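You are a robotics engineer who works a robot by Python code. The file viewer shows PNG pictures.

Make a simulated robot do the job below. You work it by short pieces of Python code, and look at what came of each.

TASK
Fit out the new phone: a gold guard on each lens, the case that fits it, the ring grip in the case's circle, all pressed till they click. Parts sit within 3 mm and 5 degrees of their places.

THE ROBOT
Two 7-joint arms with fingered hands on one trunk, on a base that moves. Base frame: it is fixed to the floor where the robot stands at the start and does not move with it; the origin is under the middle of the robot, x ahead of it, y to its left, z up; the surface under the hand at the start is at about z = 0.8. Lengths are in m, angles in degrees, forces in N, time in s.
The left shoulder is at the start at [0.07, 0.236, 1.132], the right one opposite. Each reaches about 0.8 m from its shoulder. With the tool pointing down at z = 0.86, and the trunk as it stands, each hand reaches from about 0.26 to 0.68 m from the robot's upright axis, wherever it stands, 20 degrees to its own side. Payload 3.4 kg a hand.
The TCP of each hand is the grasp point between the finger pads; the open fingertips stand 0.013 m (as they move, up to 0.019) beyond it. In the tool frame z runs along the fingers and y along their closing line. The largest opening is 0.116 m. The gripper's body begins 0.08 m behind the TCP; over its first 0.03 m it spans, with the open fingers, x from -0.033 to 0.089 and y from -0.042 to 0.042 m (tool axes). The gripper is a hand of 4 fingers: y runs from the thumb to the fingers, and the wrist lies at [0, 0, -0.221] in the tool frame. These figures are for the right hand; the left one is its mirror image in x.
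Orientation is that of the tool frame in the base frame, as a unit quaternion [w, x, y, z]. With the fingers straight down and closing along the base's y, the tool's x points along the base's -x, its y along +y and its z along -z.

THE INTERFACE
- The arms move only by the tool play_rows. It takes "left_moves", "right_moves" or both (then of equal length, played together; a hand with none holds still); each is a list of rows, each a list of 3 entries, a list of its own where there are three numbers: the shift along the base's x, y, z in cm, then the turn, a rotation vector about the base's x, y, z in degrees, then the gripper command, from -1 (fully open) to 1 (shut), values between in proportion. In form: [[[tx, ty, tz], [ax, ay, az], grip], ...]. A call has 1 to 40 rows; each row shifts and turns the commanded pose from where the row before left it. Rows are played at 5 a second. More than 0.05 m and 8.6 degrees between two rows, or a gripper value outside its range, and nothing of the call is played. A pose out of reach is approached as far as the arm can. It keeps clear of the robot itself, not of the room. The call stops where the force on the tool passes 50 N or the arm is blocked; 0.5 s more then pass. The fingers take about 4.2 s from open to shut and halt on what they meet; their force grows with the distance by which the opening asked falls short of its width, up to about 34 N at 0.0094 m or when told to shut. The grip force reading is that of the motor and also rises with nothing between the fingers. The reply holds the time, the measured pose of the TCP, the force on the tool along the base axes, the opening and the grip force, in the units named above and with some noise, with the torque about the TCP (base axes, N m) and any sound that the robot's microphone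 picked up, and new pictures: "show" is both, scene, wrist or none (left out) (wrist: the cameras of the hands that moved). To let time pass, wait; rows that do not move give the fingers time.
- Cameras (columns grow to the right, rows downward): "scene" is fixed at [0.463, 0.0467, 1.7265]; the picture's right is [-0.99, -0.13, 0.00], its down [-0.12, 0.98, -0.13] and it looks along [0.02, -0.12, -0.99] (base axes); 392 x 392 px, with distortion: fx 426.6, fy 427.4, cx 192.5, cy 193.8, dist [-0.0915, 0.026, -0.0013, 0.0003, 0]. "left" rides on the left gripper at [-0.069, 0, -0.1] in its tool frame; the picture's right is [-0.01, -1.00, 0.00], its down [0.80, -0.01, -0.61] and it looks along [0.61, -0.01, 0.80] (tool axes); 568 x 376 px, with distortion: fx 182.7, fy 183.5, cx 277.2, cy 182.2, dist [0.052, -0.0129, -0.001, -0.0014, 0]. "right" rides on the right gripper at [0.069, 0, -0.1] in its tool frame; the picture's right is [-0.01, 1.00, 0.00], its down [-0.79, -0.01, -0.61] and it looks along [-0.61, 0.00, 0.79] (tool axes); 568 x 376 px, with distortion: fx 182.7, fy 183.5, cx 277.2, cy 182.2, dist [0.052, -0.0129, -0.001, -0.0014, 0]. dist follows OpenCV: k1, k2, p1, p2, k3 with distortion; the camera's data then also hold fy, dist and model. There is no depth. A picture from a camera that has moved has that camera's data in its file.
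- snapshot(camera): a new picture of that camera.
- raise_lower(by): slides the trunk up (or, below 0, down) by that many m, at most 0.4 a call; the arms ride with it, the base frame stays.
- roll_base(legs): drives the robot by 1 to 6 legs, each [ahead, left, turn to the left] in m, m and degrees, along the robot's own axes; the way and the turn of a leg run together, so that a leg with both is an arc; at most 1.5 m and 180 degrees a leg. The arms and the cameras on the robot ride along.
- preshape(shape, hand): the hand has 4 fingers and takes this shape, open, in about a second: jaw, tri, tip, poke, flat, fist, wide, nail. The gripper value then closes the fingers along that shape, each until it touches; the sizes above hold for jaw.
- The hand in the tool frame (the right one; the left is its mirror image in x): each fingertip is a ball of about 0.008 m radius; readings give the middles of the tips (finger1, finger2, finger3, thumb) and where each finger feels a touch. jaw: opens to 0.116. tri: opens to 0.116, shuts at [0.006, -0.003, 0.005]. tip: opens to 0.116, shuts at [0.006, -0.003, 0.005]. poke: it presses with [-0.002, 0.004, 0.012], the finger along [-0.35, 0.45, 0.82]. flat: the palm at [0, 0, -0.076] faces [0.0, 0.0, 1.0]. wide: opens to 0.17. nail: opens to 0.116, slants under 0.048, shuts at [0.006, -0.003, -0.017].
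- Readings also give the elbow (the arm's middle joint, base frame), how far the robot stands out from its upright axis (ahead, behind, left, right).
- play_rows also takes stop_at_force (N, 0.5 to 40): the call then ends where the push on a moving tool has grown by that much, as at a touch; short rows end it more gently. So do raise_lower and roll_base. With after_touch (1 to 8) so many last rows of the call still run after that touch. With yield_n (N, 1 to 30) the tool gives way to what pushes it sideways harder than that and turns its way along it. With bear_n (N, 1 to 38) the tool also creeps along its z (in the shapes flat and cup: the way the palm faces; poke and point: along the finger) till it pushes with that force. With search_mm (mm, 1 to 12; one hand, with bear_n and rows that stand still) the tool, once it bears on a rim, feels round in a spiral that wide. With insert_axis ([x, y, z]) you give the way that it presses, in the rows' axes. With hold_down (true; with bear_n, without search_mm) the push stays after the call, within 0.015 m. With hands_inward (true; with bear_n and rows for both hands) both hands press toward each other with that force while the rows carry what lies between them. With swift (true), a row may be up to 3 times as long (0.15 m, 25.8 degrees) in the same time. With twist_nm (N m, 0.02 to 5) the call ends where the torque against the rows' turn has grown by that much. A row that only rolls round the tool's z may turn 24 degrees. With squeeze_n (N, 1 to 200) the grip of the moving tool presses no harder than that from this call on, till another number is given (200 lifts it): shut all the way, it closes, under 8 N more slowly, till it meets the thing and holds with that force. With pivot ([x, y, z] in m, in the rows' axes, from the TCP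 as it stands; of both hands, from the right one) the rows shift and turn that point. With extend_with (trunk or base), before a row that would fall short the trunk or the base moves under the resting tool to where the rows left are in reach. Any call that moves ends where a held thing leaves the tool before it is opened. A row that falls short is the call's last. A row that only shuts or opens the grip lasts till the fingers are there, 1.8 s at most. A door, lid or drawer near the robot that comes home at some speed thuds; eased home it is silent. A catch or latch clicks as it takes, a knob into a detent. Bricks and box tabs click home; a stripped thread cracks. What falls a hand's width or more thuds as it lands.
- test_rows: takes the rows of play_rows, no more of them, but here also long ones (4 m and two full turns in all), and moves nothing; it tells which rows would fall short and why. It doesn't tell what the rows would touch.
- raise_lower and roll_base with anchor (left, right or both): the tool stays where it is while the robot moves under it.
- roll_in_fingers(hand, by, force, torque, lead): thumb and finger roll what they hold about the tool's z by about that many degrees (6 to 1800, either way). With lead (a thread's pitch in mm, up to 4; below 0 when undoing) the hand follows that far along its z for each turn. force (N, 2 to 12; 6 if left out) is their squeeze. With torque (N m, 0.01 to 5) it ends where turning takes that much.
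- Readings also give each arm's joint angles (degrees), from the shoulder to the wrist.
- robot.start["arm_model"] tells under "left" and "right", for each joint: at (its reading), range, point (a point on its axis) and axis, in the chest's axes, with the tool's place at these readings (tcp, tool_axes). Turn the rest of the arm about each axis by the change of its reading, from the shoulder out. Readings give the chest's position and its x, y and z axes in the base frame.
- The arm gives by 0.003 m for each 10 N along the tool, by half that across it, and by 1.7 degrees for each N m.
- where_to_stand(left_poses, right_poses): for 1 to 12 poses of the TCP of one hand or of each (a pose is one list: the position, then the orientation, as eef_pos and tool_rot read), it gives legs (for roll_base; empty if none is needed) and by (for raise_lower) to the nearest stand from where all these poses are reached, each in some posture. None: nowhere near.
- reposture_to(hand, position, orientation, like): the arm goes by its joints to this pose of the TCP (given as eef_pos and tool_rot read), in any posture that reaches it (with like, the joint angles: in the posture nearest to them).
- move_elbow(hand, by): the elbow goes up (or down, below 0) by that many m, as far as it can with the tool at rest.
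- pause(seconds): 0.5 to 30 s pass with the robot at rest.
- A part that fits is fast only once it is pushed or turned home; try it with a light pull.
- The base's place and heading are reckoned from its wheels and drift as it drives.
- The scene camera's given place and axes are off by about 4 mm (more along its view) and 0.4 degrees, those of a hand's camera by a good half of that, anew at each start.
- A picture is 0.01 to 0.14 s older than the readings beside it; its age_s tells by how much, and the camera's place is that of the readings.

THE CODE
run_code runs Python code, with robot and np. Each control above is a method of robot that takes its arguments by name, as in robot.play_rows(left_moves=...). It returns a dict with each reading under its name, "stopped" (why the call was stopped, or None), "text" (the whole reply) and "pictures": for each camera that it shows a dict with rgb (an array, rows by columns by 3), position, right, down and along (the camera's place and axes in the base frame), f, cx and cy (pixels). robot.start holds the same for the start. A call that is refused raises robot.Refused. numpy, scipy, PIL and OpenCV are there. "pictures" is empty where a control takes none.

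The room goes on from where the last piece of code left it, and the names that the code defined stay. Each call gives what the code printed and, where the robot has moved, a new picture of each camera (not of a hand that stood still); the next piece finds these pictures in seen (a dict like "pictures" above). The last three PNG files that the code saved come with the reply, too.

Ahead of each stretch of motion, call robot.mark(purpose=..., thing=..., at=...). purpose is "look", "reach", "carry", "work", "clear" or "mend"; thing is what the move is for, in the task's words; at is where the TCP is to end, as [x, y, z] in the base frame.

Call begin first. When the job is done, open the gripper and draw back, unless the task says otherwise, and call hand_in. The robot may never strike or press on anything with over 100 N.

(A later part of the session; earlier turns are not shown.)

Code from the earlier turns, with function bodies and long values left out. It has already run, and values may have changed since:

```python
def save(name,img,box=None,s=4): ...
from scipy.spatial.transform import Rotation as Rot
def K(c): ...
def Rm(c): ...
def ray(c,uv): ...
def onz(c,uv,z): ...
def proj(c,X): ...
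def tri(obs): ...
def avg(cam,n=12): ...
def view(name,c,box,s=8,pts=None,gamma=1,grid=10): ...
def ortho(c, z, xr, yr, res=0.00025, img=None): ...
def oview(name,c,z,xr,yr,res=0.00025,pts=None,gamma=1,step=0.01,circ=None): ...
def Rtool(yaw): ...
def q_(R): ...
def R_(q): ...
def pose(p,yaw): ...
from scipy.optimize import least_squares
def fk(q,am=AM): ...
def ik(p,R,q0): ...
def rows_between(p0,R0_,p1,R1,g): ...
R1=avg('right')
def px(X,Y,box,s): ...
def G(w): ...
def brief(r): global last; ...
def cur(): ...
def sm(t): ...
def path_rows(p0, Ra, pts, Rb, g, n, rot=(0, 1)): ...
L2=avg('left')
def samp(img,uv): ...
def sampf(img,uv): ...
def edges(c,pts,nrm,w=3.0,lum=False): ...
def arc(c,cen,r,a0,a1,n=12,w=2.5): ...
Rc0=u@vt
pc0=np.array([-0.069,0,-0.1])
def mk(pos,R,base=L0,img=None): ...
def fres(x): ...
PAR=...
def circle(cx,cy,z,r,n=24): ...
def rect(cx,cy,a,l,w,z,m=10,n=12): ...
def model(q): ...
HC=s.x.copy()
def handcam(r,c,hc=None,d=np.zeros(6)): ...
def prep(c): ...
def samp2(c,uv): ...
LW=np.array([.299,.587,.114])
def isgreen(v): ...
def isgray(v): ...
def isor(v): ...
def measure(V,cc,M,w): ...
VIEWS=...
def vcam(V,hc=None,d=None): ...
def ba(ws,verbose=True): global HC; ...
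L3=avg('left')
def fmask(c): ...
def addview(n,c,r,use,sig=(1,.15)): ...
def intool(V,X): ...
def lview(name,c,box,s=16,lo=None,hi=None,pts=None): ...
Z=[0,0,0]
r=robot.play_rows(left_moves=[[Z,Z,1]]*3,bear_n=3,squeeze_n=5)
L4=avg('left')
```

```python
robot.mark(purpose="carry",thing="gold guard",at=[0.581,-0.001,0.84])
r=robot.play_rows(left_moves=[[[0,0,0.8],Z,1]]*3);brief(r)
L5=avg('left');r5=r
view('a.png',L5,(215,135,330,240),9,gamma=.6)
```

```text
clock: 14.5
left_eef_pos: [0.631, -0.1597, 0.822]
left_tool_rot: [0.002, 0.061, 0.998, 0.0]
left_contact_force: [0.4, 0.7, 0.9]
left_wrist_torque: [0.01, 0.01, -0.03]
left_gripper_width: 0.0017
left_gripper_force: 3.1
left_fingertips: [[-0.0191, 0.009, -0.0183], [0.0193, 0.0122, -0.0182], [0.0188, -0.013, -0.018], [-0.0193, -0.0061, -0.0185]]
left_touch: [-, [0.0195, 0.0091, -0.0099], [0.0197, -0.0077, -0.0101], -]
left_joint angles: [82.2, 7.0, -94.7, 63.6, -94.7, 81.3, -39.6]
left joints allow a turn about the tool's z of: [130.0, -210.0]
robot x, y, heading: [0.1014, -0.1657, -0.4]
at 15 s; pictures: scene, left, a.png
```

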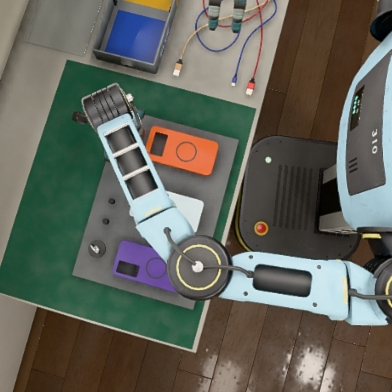

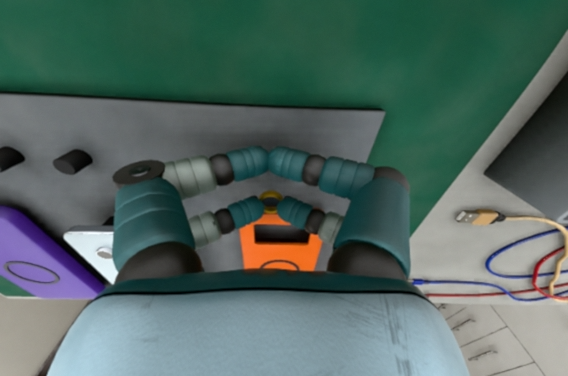

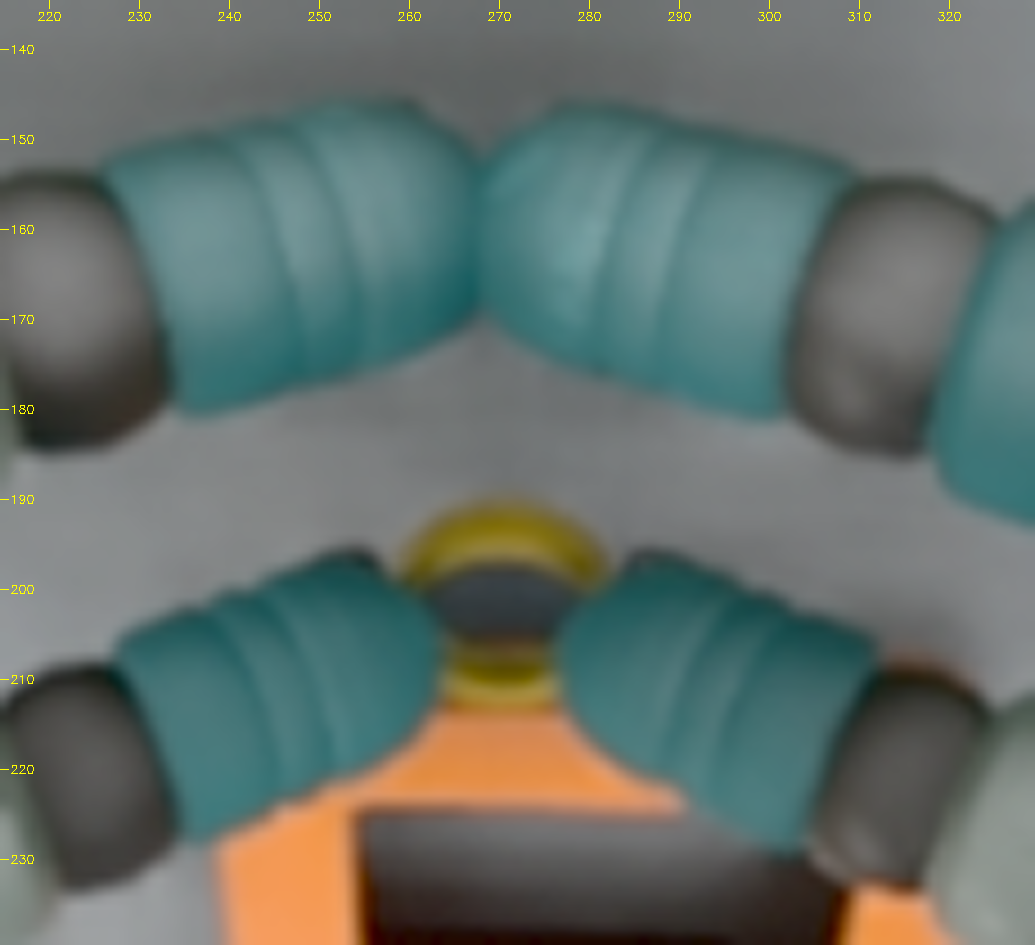

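```python
def toolcam(c): return mk(pc0+HC[:3]/1000,Rot.from_rotvec(HC[3:6],degrees=True).as_matrix()@Rc0,c)
print(onz(toolcam(L5),(270.3,203.6),-0.012))
GH=np.array([0.019,0,-0.0078])
Rp=Rtool(81.6)
lens=np.array([PAR['bx'],PAR['by'],PAR['pz']])/1000
tgt=lens+[0,0,0.022]-Rp.apply(GH);print(tgt)
p,R=cur()
rows=path_rows(p,R,[p+[0,0.01,0.05],tgt+[0,-0.02,0.035],tgt],Rp,1,15)
print(robot.test_rows(left_moves=rows)['text'])
r=robot.play_rows(left_moves=rows);brief(r)
L6=avg('left');r6=r
addview('L6',L6,r6,['mat','phone','case','oc','vc','g1','lb'],sig=(2,.2))
ba([5,3,2])
print(intool(VIEWS[-1],np.array([PAR['bx'],PAR['by'],PAR['pz']])/1000))
def overlay(name,V,box,s,gamma=.8):
    cc=vcam(V);M=model(PAR);view(name,V['c'],box,s,pts=np.clip(np.concatenate([proj(cc,v[0]) for v in M.values()]),-999,999),gamma=gamma,grid=10 if s>3 else 50)
overlay('a.png',VIEWS[-1],(215,135,330,240),9)
overlay('b.png',VIEWS[-1],(0,0,568,376),2)
```

```text
[ 0.01875482  0.00074178 -0.012     ]
[ 0.58120663 -0.0008707   0.84985537]
every row is in reach
left fingertips at the last pose, as now bent (base frame): [[0.577, 0.018, 0.869], [0.567, -0.019, 0.869], [0.591, -0.022, 0.869], [0.591, 0.016, 0.869]]
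clock: 18.8
left_eef_pos: [0.5809, -0.002, 0.8512]
left_tool_rot: [-0.002, -0.655, 0.756, 0.004]
left_contact_force: [0.1, 0.8, -0.1]
left_wrist_torque: [0.03, 0.03, -0.01]
left_gripper_width: 0.0015
left_gripper_force: 3.0
left_fingertips: [[-0.0191, 0.0071, -0.0173], [0.0193, 0.0122, -0.0182], [0.0188, -0.013, -0.018], [-0.0193, -0.0061, -0.0185]]
left_touch: [-, [0.0184, 0.009, -0.0105], [0.0203, -0.0084, -0.01], -]
left_joint angles: [83.4, 41.8, -91.9, 98.0, -95.7, 84.8, 48.5]
left joints allow a turn about the tool's z of: [220.0, -120.0]
robot x, y, heading: [0.1014, -0.1657, -0.4]
{'mx': 551.9, 'my': -27.2, 'ma': -8.3, 'ml': 269.6, 'mw': 380.3, 'mz': 806.6, 'px': 527.2, 'py': -23.6, 'pa': -8.4, 'pl': 147.3, 'pw': 71.4, 'pz': 835.9, 'ox': 513.8, 'oy': -153.1, 'oa': -8.4, 'ol': 152.0, 'ow': 75.8, 'oz': 823.2, 'ocx': 501.8, 'ocy': -151.3, 'cr': 20.8, 'vcx': 533.3, 'vcy': 102.1, 'g1x': 526.4, 'g1y': 35.5, 'g2x': 612.8, 'g2y': -157.8, 'gh': 4.9, 'gi': 6.5, 'ax': 574.9, 'ay': -42.0, 'bx': 578.3, 'by': -19.7, 'lh': 3.4, 'lr': 4.6}
HC [-1.22 -2.92 -3.78  0.04  0.1  -0.17  7.74]
S0 [-2.53  0.23 -1.01  0.3  -0.11 -0.1 ] {'mat': (76, 0.1), 'phone': (48, 0.1), 'case': (36, 0.09), 'oc': (24, 0.09), 'vc': (24, 0.09), 'g1': (16, 0.29), 'la': (12, 0.09), 'lb': (12, 0.12)}
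L0 [ 1.39 -3.43 -0.55  0.01 -0.01 -0.07] {'mat': (37, 0.09), 'phone': (39, 0.1), 'case': (33, 0.09), 'oc': (24, 0.0), 'vc': (24, 0.09)}
L1 [ 0.03 -1.76  0.52  0.09 -0.09  0.11] {'mat': (68, 0.1), 'phone': (48, 0.1), 'case': (17, 0.09), 'oc': (24, 0.01), 'vc': (24, 0.0), 'g1': (16, 0.6), 'g2': (16, 0.41), 'la': (12, 0.2), 'lb': (12, 0.29)}
L2 [-0.1   0.18  0.32  0.01  0.05  0.06] {'mat': (26, 0.08), 'case': (32, 0.1), 'oc': (24, 0.09), 'vc': (24, 0.22), 'g2': (16, 0.09)}
R0 [ 0.09 -0.58  5.22  0.07  0.08  0.04] {'mat': (63, 0.09), 'phone': (31, 0.2), 'case': (24, 0.11), 'oc': (24, 0.09)}
R1 [-1.98  0.31  4.96  0.1  -0.06  0.02] {'mat': (52, 0.09), 'phone': (47, 0.18), 'case': (15, 0.1), 'oc': (24, 0.1), 'vc': (24, 0.09)}
L3 [-0.26  0.17 -0.78 -0.03  0.01 -0.07] {'mat': (14, 0.09), 'case': (6, 0.27), 'g2': (16, 0.1)}
L6 [ 1.91  1.14 -1.25  0.02 -0.09  0.02] {'mat': (11, 0.04), 'phone': (11, 0.1), 'case': (7, 0.1), 'oc': (14, 0.03), 'g1': (16, 0.08), 'lb': (12, 0.41)}
[0.01934952 0.00164286 0.01402962]
at 19 s; pictures: scene, left, a.png, b.png
```

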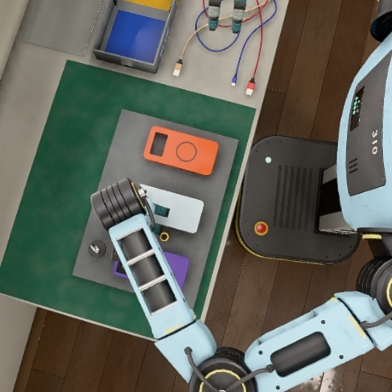

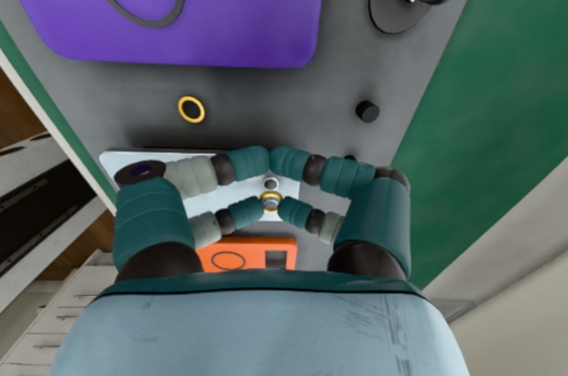

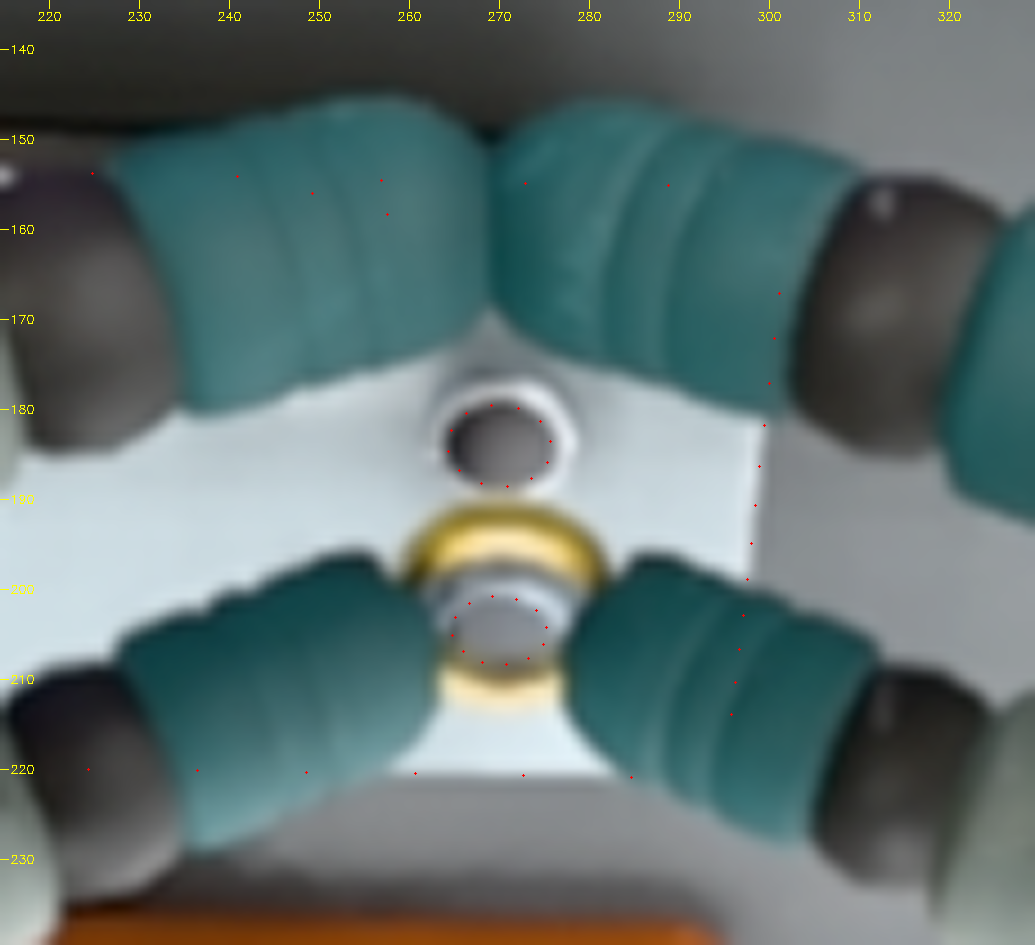

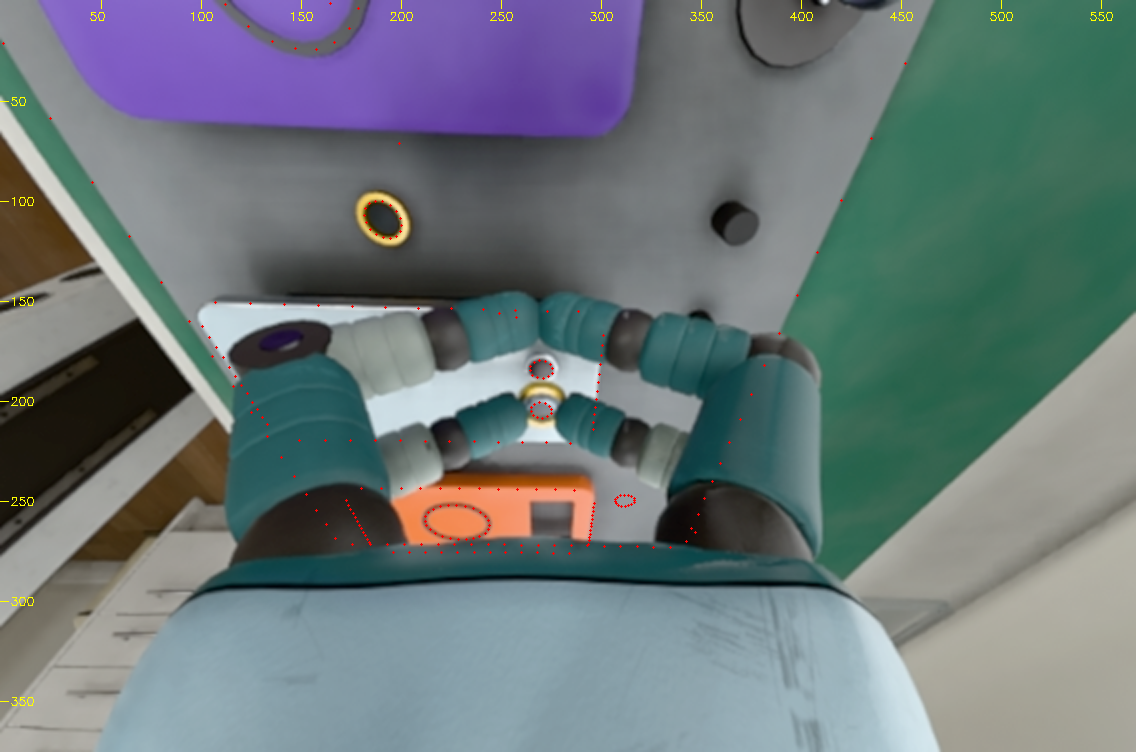

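```python
GH=np.array([0.0188,0.0007,-0.0078])
p,R=cur()
d=R.apply(intool(VIEWS[-1],np.array([PAR['bx'],PAR['by'],PAR['pz']])/1000)-GH)+[0,0,0.0055];print(d)
r=robot.play_rows(left_moves=path_rows(p,R,[p+d],R,1,4));brief(r)
L7=avg('left');r7=r
addview('L7',L7,r7,['mat','phone','case','oc','g1'],sig=(2,.2));VIEWS[-1]['d']=VIEWS[-2]['d'].copy()
def locate(V,ws=(4,3,2)):
    M=model(PAR);d0=V['d'].copy()
    for w in ws:
        m=measure(V,vcam(V),M,w)
        def f(d,det=False):
            cc=vcam(V,None,d);D={k:((proj(cc,M[k][0][i])-uv)*n).sum(1) for k,(i,uv,n) in m.items()}
            if det: return D
            e=np.concatenate(list(D.values()))/.4
            return np.r_[np.sign(e)*np.sqrt(np.log1p(e*e)),(d-d0)[:3]/V['sig'][0],d[3:]/V['sig'][1]]
        V['d']=least_squares(f,V['d']).x
    print(V['n'],V['d'].round(2),{k:(len(e),round(float(np.median(abs(e))),2)) for k,e in f(V['d'],True).items()})
locate(VIEWS[-1])
print(intool(VIEWS[-1],np.array([PAR['bx'],PAR['by'],PAR['pz']])/1000))
overlay('a.png',VIEWS[-1],(235,165,310,240),12)
lview('b.png',L7,(250,180,295,220))
```

```text
[-0.00119178 -0.00033485 -0.0163218 ]
clock: 20.3
left_eef_pos: [0.5801, -0.002, 0.8341]
left_tool_rot: [-0.002, -0.655, 0.756, 0.004]
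left_contact_force: [0.4, 0.0, -0.4]
left_wrist_torque: [-0.01, -0.02, 0.0]
left_gripper_width: 0.0015
left_gripper_force: 3.4
left_fingertips: [[-0.0191, 0.0071, -0.0173], [0.0193, 0.0122, -0.0182], [0.0188, -0.013, -0.018], [-0.0193, -0.0061, -0.0185]]
left_touch: [-, [0.0187, 0.0092, -0.0101], [0.0214, -0.0086, -0.0104], -]
left_joint angles: [81.9, 41.6, -92.7, 97.6, -97.1, 83.1, 48.6]
left joints allow a turn about the tool's z of: [220.0, -120.0]
robot x, y, heading: [0.1014, -0.1657, -0.4]
L7 [ 1.56  0.09  0.12 -0.02 -0.13  0.02] {'mat': (8, 0.02), 'phone': (6, 0.1), 'case': (1, 0.17), 'oc': (2, 0.02), 'g1': (16, 0.2)}
[ 0.01810255  0.00077199 -0.00169124]
at 20 s; pictures: scene, left, a.png, b.png
```

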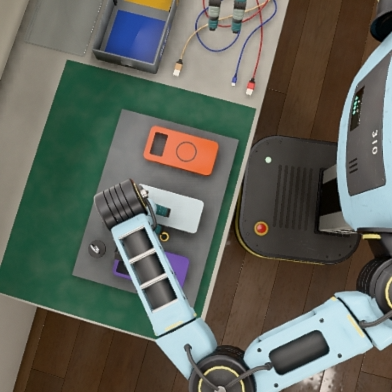

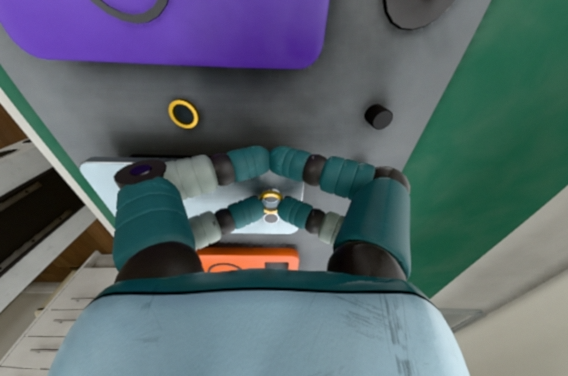

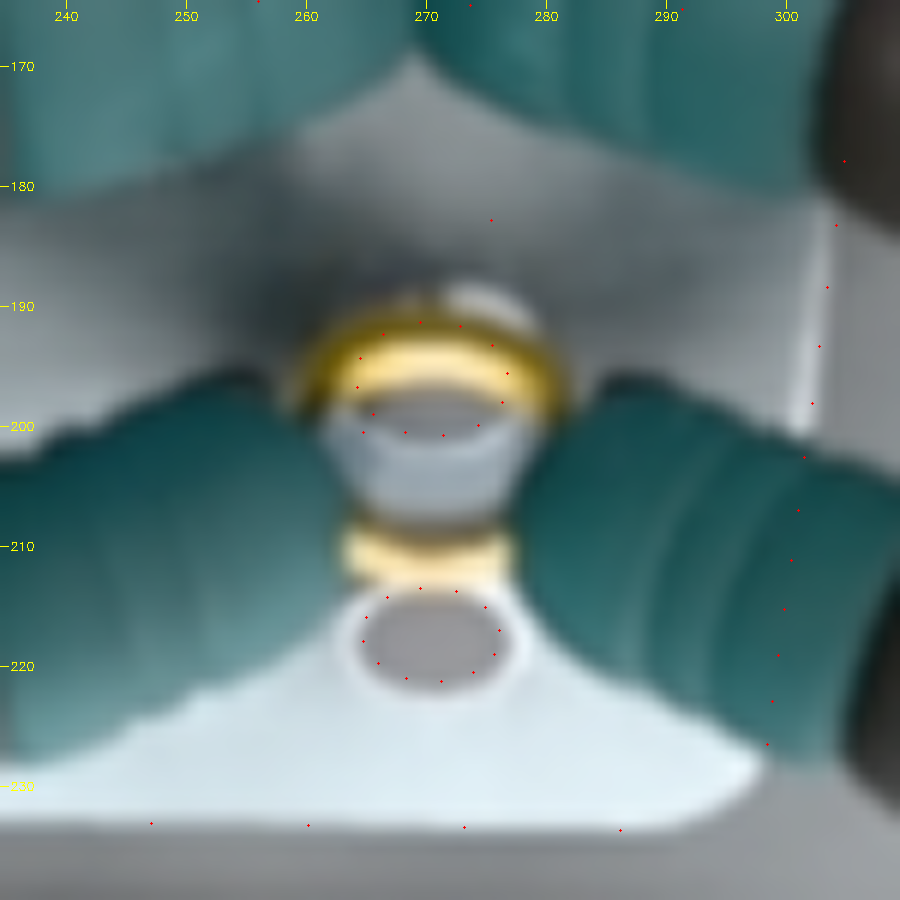

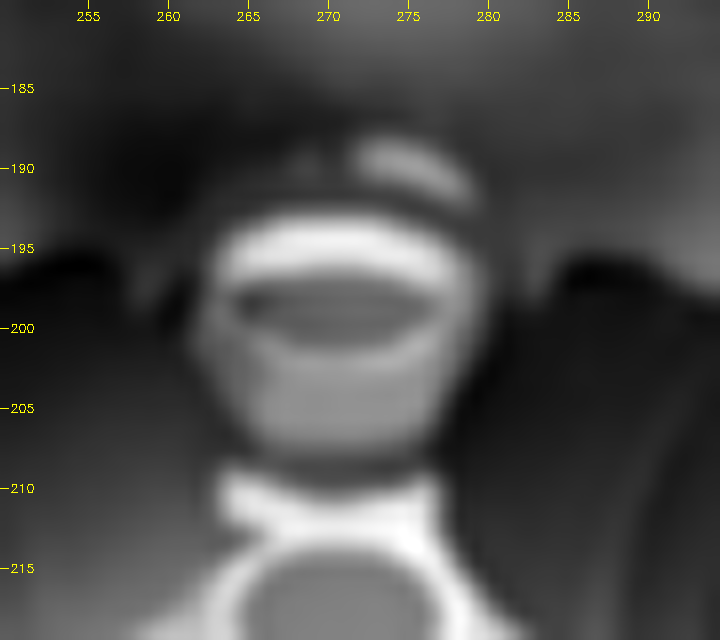

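```python
robot.mark(purpose="work",thing="gold guard",at=[0.580,-0.002,0.828])
r=robot.play_rows(left_moves=[[[0,0.03,-0.2],Z,1]]+[[Z,Z,1]]*5,bear_n=4);brief(r)
L8=avg('left');r8=r
def check(n,c,r,use,keep=False):
    V=dict(n=n,c=c,r=r,d=[v for v in VIEWS if v['r'] is not None][-1]['d'].copy(),use=use,sig=(2,.2),mask=fmask(c));locate(V)
    if keep: VIEWS.append(V)
    return V
V=check('L8',L8,r8,['mat','phone','g1'])
print(intool(V,np.array([PAR['bx'],PAR['by'],PAR['pz']])/1000))
overlay('a.png',V,(235,165,310,245),12)
```

```text
clock: 21.6
left_eef_pos: [0.5816, -0.0033, 0.8306]
left_tool_rot: [-0.002, -0.655, 0.756, 0.001]
left_contact_force: [0.6, 0.9, 4.3]
left_mean force: [0.35, 0.92, 2.9]
left_wrist_torque: [-0.1, 0.02, 0.03]
left_gripper_width: 0.0014
left_gripper_force: 2.7
left_fingertips: [[-0.0191, 0.0071, -0.0173], [0.0193, 0.0122, -0.0182], [0.0188, -0.013, -0.018], [-0.0193, -0.0061, -0.0185]]
left_touch: [-, [0.0196, 0.0094, -0.0109], [0.019, -0.0082, -0.0114], -]
left_joint angles: [81.4, 41.4, -92.8, 97.3, -97.4, 82.6, 48.4]
left joints allow a turn about the tool's z of: [220.0, -120.0]
robot x, y, heading: [0.1014, -0.1657, -0.4]
heard: snap
L8 [-0.01  1.35 -0.47  0.12  0.02 -0.  ] {'mat': (8, 0.09), 'phone': (7, 1.08), 'g1': (16, 0.15)}
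[ 0.01805533  0.00071653 -0.00575618]
at 22 s; pictures: scene, left, a.png
```

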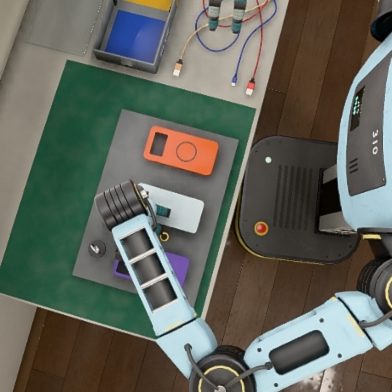

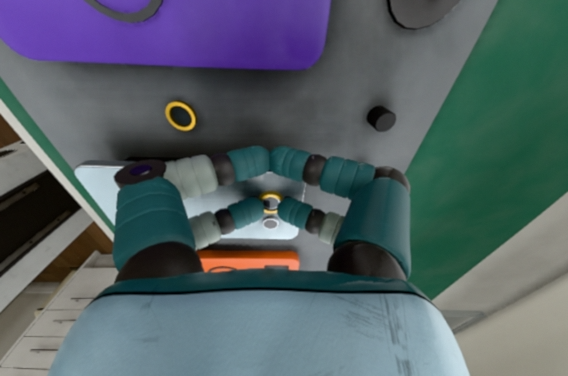

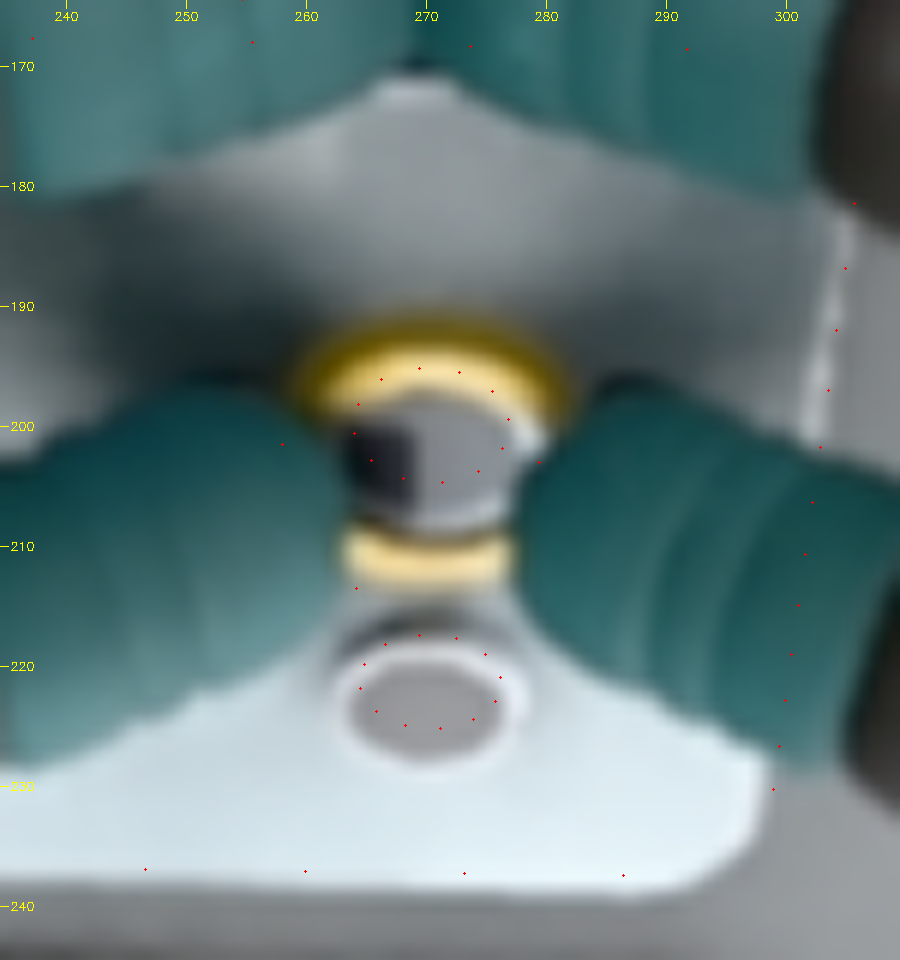

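```python
def inphone(X):
    return Rot.from_euler('z',PAR['pa'],degrees=True).inv().apply(np.array(X)*1000-[PAR['px'],PAR['py'],PAR['pz']]).round(1)
VN={v['n']:v for v in VIEWS}
print(inphone(onz(vcam(VN['R1']),[(448.5,88),(412,145.5)],PAR['mz']/1000)))
print(inphone(onz(vcam(VN['L6']),[(143,146.5),(220,148)],PAR['mz']/1000)))
print(inphone(np.array([[PAR['ax'],PAR['ay'],PAR['pz']],[PAR['bx'],PAR['by'],PAR['pz']],[PAR['g1x'],PAR['g1y'],PAR['mz']]])/1000))
print(inphone(onz(vcam(VN['L6']),[(80,59.5),(190,64),(295,67.5)],PAR['oz']/1000)))
overlay('a.png',V,(50,80,330,280),4)
overlay('b.png',VN['L7'],(50,80,330,280),4)
R3=avg('right');S3=avg('scene')
VR=dict(VN['R1']);VR['c']=dict(R3,position=R1['position'],right=R1['right'],down=R1['down'],along=R1['along']);VR['d']=VR['d'].copy();VR['use']=['mat','oc','vc','case'];locate(VR)
overlay('c.png',VR,(390,60,540,200),7)
```

```text
[[-59.6 -25.5 -29.3]
 [ 59.7 -23.5 -29.3]]
[[-61.1  24.5 -29.3]
 [  4.7  25.1 -29.3]]
[[ 49.8 -11.2   0. ]
 [ 50.   11.4   0. ]
 [ -9.4  58.4 -29.3]]
[[-59.9  87.3 -12.7]
 [  2.6  87.6 -12.7]
 [ 65.1  87.6 -12.7]]
R1 [-2.44  0.61  5.    0.11 -0.1  -0.  ] {'mat': (44, 0.01), 'case': (15, 0.1), 'oc': (24, 0.1), 'vc': (24, 0.1)}
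at 22 s; pictures: a.png, b.png, c.png
```

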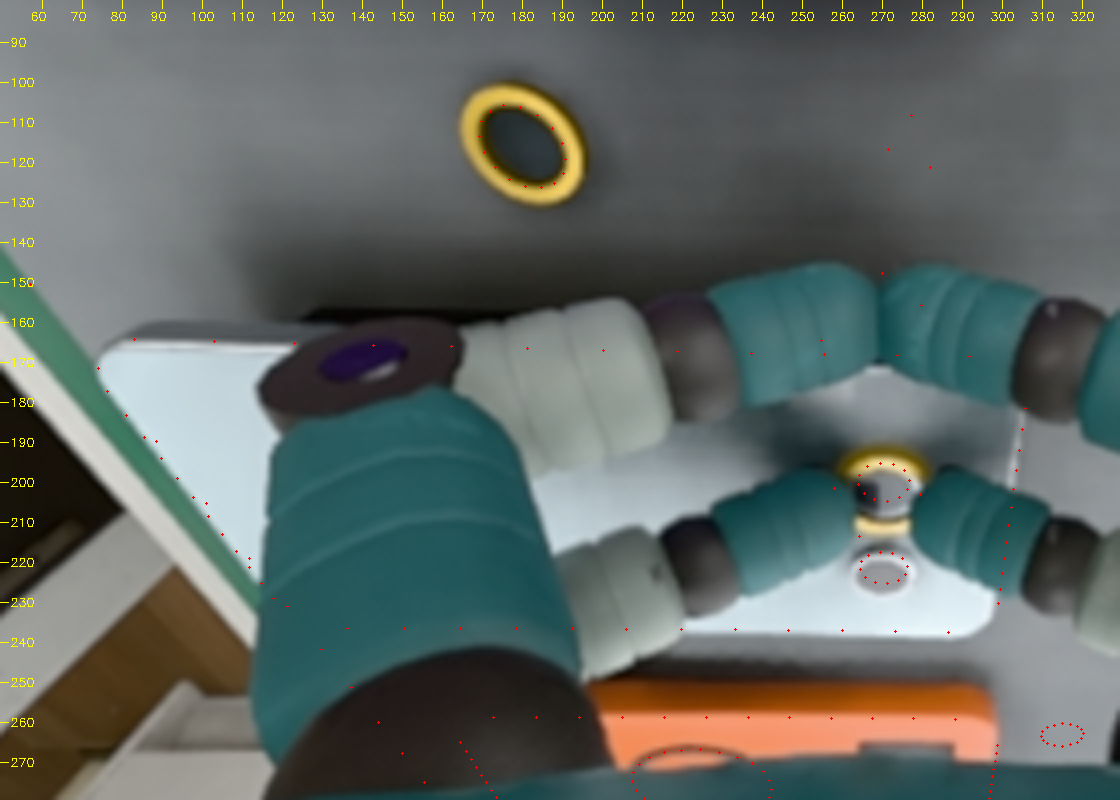

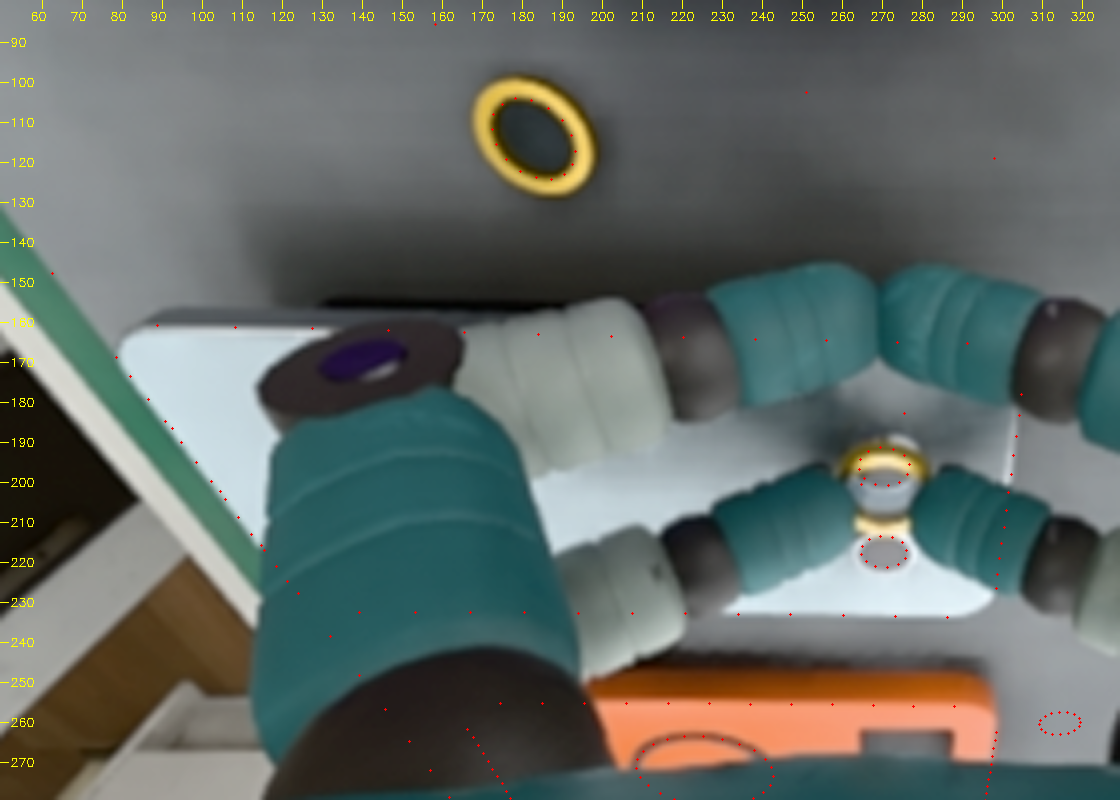

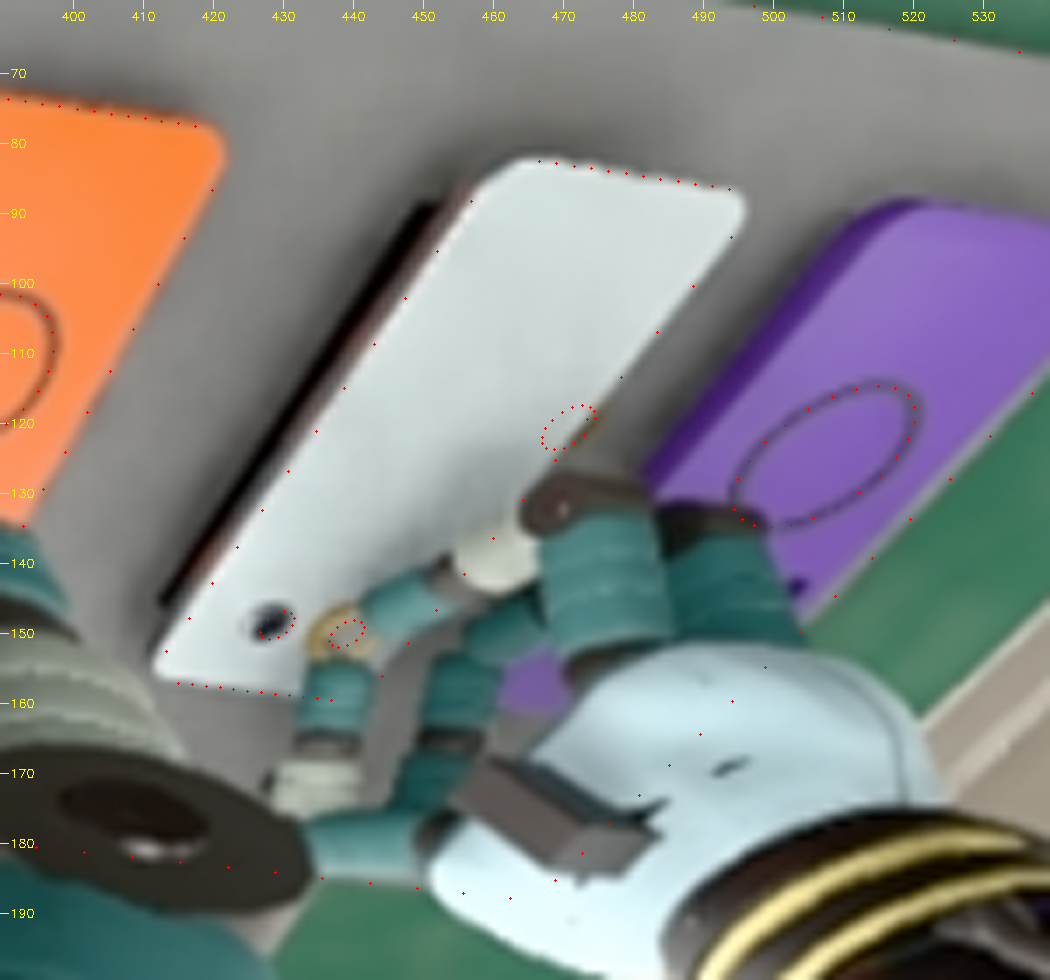

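```python
r=robot.play_rows(left_moves=[[Z,Z,1]]*4,bear_n=9);brief(r)
L9=avg('left');r9=r
V=check('L9',L9,r9,['mat','g1','case'])
overlay('a.png',V,(235,165,310,245),12)
```

```text
clock: 22.6
left_eef_pos: [0.5797, -0.0022, 0.8293]
left_tool_rot: [-0.002, -0.654, 0.757, -0.001]
left_contact_force: [0.6, 0.5, 8.4]
left_mean force: [0.31, 0.41, 6.34]
left_wrist_torque: [-0.17, 0.02, -0.01]
left_gripper_width: 0.0016
left_gripper_force: 2.7
left_fingertips: [[-0.0191, 0.0071, -0.0173], [0.0187, 0.0117, -0.0186], [0.0185, -0.012, -0.0181], [-0.0193, -0.0061, -0.0185]]
left_touch: [-, [0.0192, 0.0092, -0.0118], [0.0203, -0.0091, -0.011], -]
left_joint angles: [81.3, 41.6, -92.8, 97.2, -97.4, 82.3, 48.2]
left joints allow a turn about the tool's z of: [220.0, -120.0]
robot x, y, heading: [0.1014, -0.1657, -0.4]
L9 [1.73 0.13 0.39 0.03 0.12 0.03] {'mat': (8, 0.07), 'g1': (16, 0.15)}
at 23 s; pictures: scene, a.png
```

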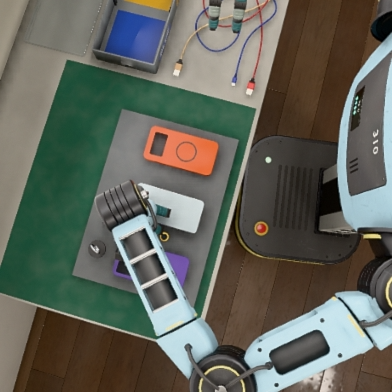

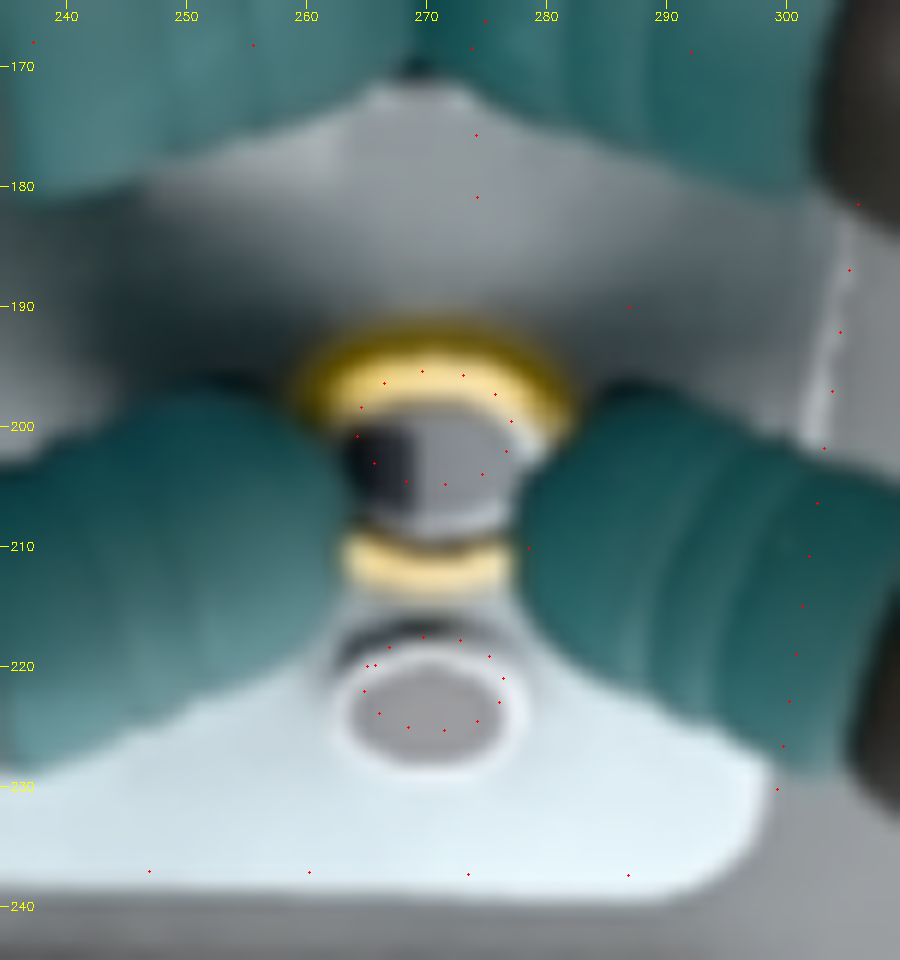

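```python
robot.mark(purpose="clear",thing="gold guard",at=[0.580,-0.002,0.845])
go=G(0.024)
r=robot.play_rows(left_moves=[[[0,0,0.2],Z,1],[Z,Z,go],[[0,0,0.5],Z,go],[[0,0,0.9],Z,go]]);brief(r)
L10=avg('left');r10=r
V=check('L10',L10,r10,['mat','g1','case','oc'])
overlay('a.png',V,(235,165,310,245),12)
ua=Rot.from_euler('z',PAR['pa'],degrees=True).apply([1,0,0]);va=Rot.from_euler('z',PAR['pa'],degrees=True).apply([0,1,0])
Rt=Rot.from_rotvec(ua*28.5,degrees=True)*Rtool(81.6)
PIN=np.array([0.019,0,-0.018])
g1=np.array([PAR['g1x'],PAR['g1y'],PAR['mz']])/1000
off=np.array([0.0015,0.0005,-0.0003])
tgt=g1-0.001*va+[0,0,0.0108+0.016]-Rt.apply(PIN)-off;print(tgt)
def path_pt(p0,Ra,pt,ctrl,Rb,g,n,rot=(0,1)):
    # path of the tool point pt through Bezier control points
    rows=path_rows(p0+Ra.apply(pt),Ra,ctrl,Rb,g,n,rot);R=Ra;out=[]
    for t,a,gi in rows:
        Rn=Rot.from_rotvec(a,degrees=True)*R;out.append([(np.array(t)-(Rn.apply(pt)-R.apply(pt))*100).tolist(),a,gi]);R=Rn
    return out
p,R=cur();e=tgt+Rt.apply(PIN);s0=p+R.apply(PIN)
rows=path_pt(p,R,PIN,[s0+[-0.01,0.02,0.012],e+[0,0,0.04],e],Rt,go,11,rot=(0,.8))
print(robot.test_rows(left_moves=rows)['text'])
print(ik(tgt-np.array(last['chest position']),Rt,np.array(last['left_joint angles'])))
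def trace(rows,pt):
    p,R=cur()
    for t,a,g in rows:
        p=p+np.array(t)/100;R=Rot.from_rotvec(a,degrees=True)*R;print([inphone(p+R.apply(q)).tolist() for q in pt])
trace(rows,[PIN,PIN*[-1,1,1]])
```

```text
clock: 24.6
left_eef_pos: [0.5807, -0.002, 0.8411]
left_tool_rot: [-0.002, -0.654, 0.757, 0.0]
left_contact_force: [-1.4, 0.2, 0.3]
left_wrist_torque: [-0.03, 0.0, -0.01]
left_gripper_width: 0.0239
left_gripper_force: 0.2
left_fingertips: [[-0.0194, 0.0201, -0.017], [0.0189, 0.0194, -0.0174], [0.0189, -0.0201, -0.0175], [-0.0192, -0.0195, -0.0173]]
left_joint angles: [82.3, 42.1, -92.0, 98.4, -96.5, 83.8, 48.6]
left joints allow a turn about the tool's z of: [220.0, -120.0]
robot x, y, heading: [0.1014, -0.1657, -0.4]
L10 [-0.29  0.8   0.36  0.1   0.12  0.15] {'mat': (10, 0.01), 'case': (4, 0.11), 'oc': (10, 0.02), 'g1': (16, 0.1)}
[0.52847286 0.05907444 0.82695525]
every row is in reach
left fingertips at the last pose, as now bent (base frame): [[0.51, 0.07, 0.853], [0.505, 0.037, 0.834], [0.545, 0.032, 0.834], [0.549, 0.065, 0.852]]
(array([  93.2869571 ,   36.5622684 , -113.5879654 ,  109.537756  ,
       -106.48258758,   94.89443491,   66.60135351]), np.float64(0.0005949000517280293))
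[[47.9, 12.7, 24.8], [47.9, 50.7, 26.1]]
[[44.1, 17.0, 27.0], [44.1, 54.8, 30.3]]
[[37.9, 22.7, 29.3], [37.9, 60.3, 34.9]]
[[29.5, 29.6, 30.8], [29.5, 66.7, 39.1]]
[[19.7, 36.9, 30.8], [19.7, 73.3, 41.7]]
[[9.8, 43.7, 28.7], [9.8, 79.3, 42.0]]
[[1.1, 49.4, 24.2], [1.1, 84.1, 39.7]]
[[-5.3, 53.4, 17.7], [-5.3, 87.3, 34.8]]
[[-9.1, 55.7, 10.0], [-9.1, 89.1, 28.2]]
[[-10.6, 56.6, 2.8], [-10.6, 90.0, 20.9]]
[[-10.9, 56.7, -2.2], [-10.9, 90.1, 16.0]]
at 25 s; pictures: scene, left, a.png
```

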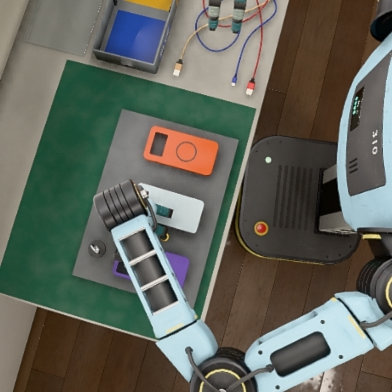

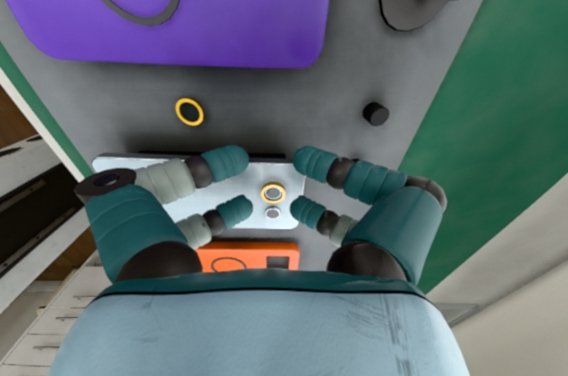

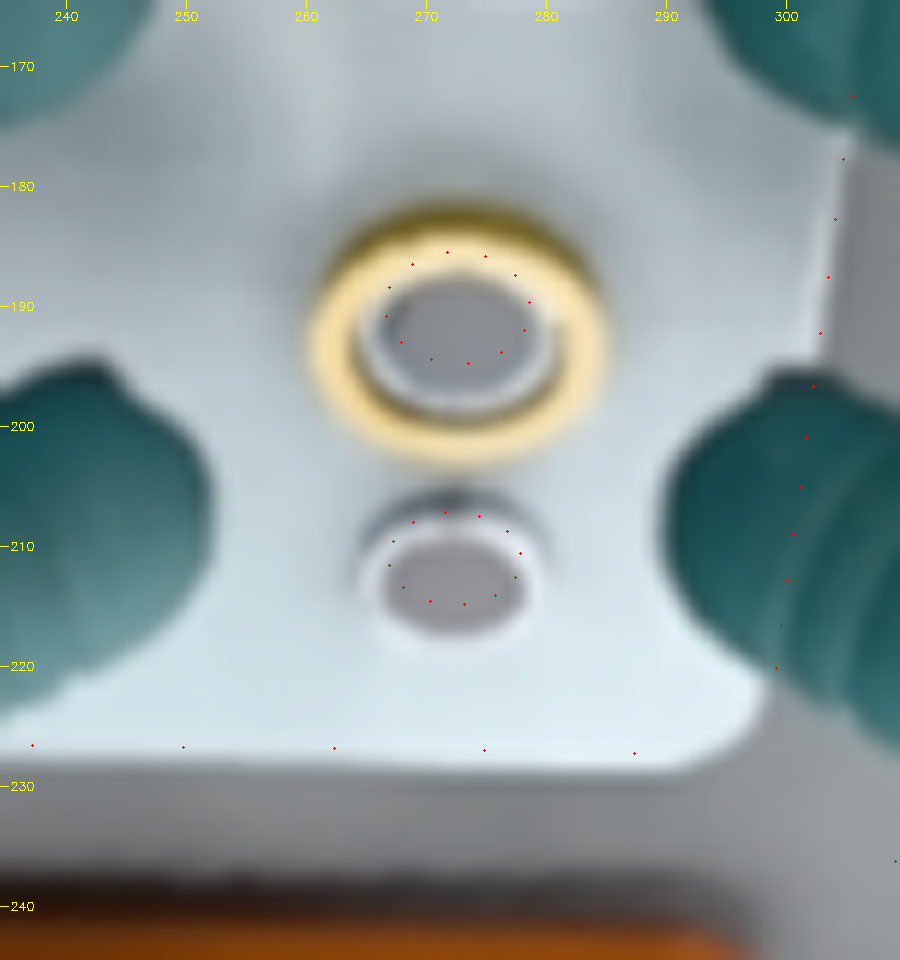

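```python
robot.mark(purpose="reach",thing="gold guard",at=(tgt-[0,0,0.016]).tolist())
r=robot.play_rows(left_moves=rows);brief(r)
L11=avg('left');r11=r
V=check('L11',L11,r11,['mat','g1','vc','case','oc'],keep=True)
def tpose(V):
    d=V['d'];return np.array(V['r']['left_eef_pos'])+d[:3]/1000,Rot.from_rotvec(d[3:],degrees=True)*R_(V['r']['left_tool_rot'])
p,R=tpose(V);print(inphone(p+R.apply(r['left_fingertips'])),inphone(p+R.apply(PIN)),inphone(g1))
overlay('a.png',V,(195,125,345,250),7)
overlay('b.png',V,(0,0,568,376),2)
```

```text
clock: 27.5
left_eef_pos: [0.5295, 0.0586, 0.8285]
left_tool_rot: [0.187, -0.633, 0.734, 0.161]
left_contact_force: [0.3, 0.8, 0.3]
left_wrist_torque: [-0.04, -0.01, 0.02]
left_gripper_width: 0.0239
left_gripper_force: 0.1
left_fingertips: [[-0.0194, 0.0201, -0.017], [0.0189, 0.0194, -0.0174], [0.0189, -0.0201, -0.0175], [-0.0192, -0.0195, -0.0173]]
left_joint angles: [85.2, 39.4, -104.1, 110.4, -111.8, 101.2, 65.0]
left joints allow a turn about the tool's z of: [240.0, -110.0]
robot x, y, heading: [0.1014, -0.1657, -0.4]
L11 [-0.58  0.21 -0.82  0.    0.14  0.29] {'mat': (32, 0.06), 'vc': (8, 1.63), 'g1': (16, 0.13)}
[[-30.5  90.7  16. ]
 [-29.7  56.8  -1.9]
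 [  9.8  56.9  -1.9]
 [  9.1  90.5  16.1]] [-10.3  56.5  -1.5] [ -9.4  58.4 -29.3]
at 28 s; pictures: scene, left, a.png, b.png
```

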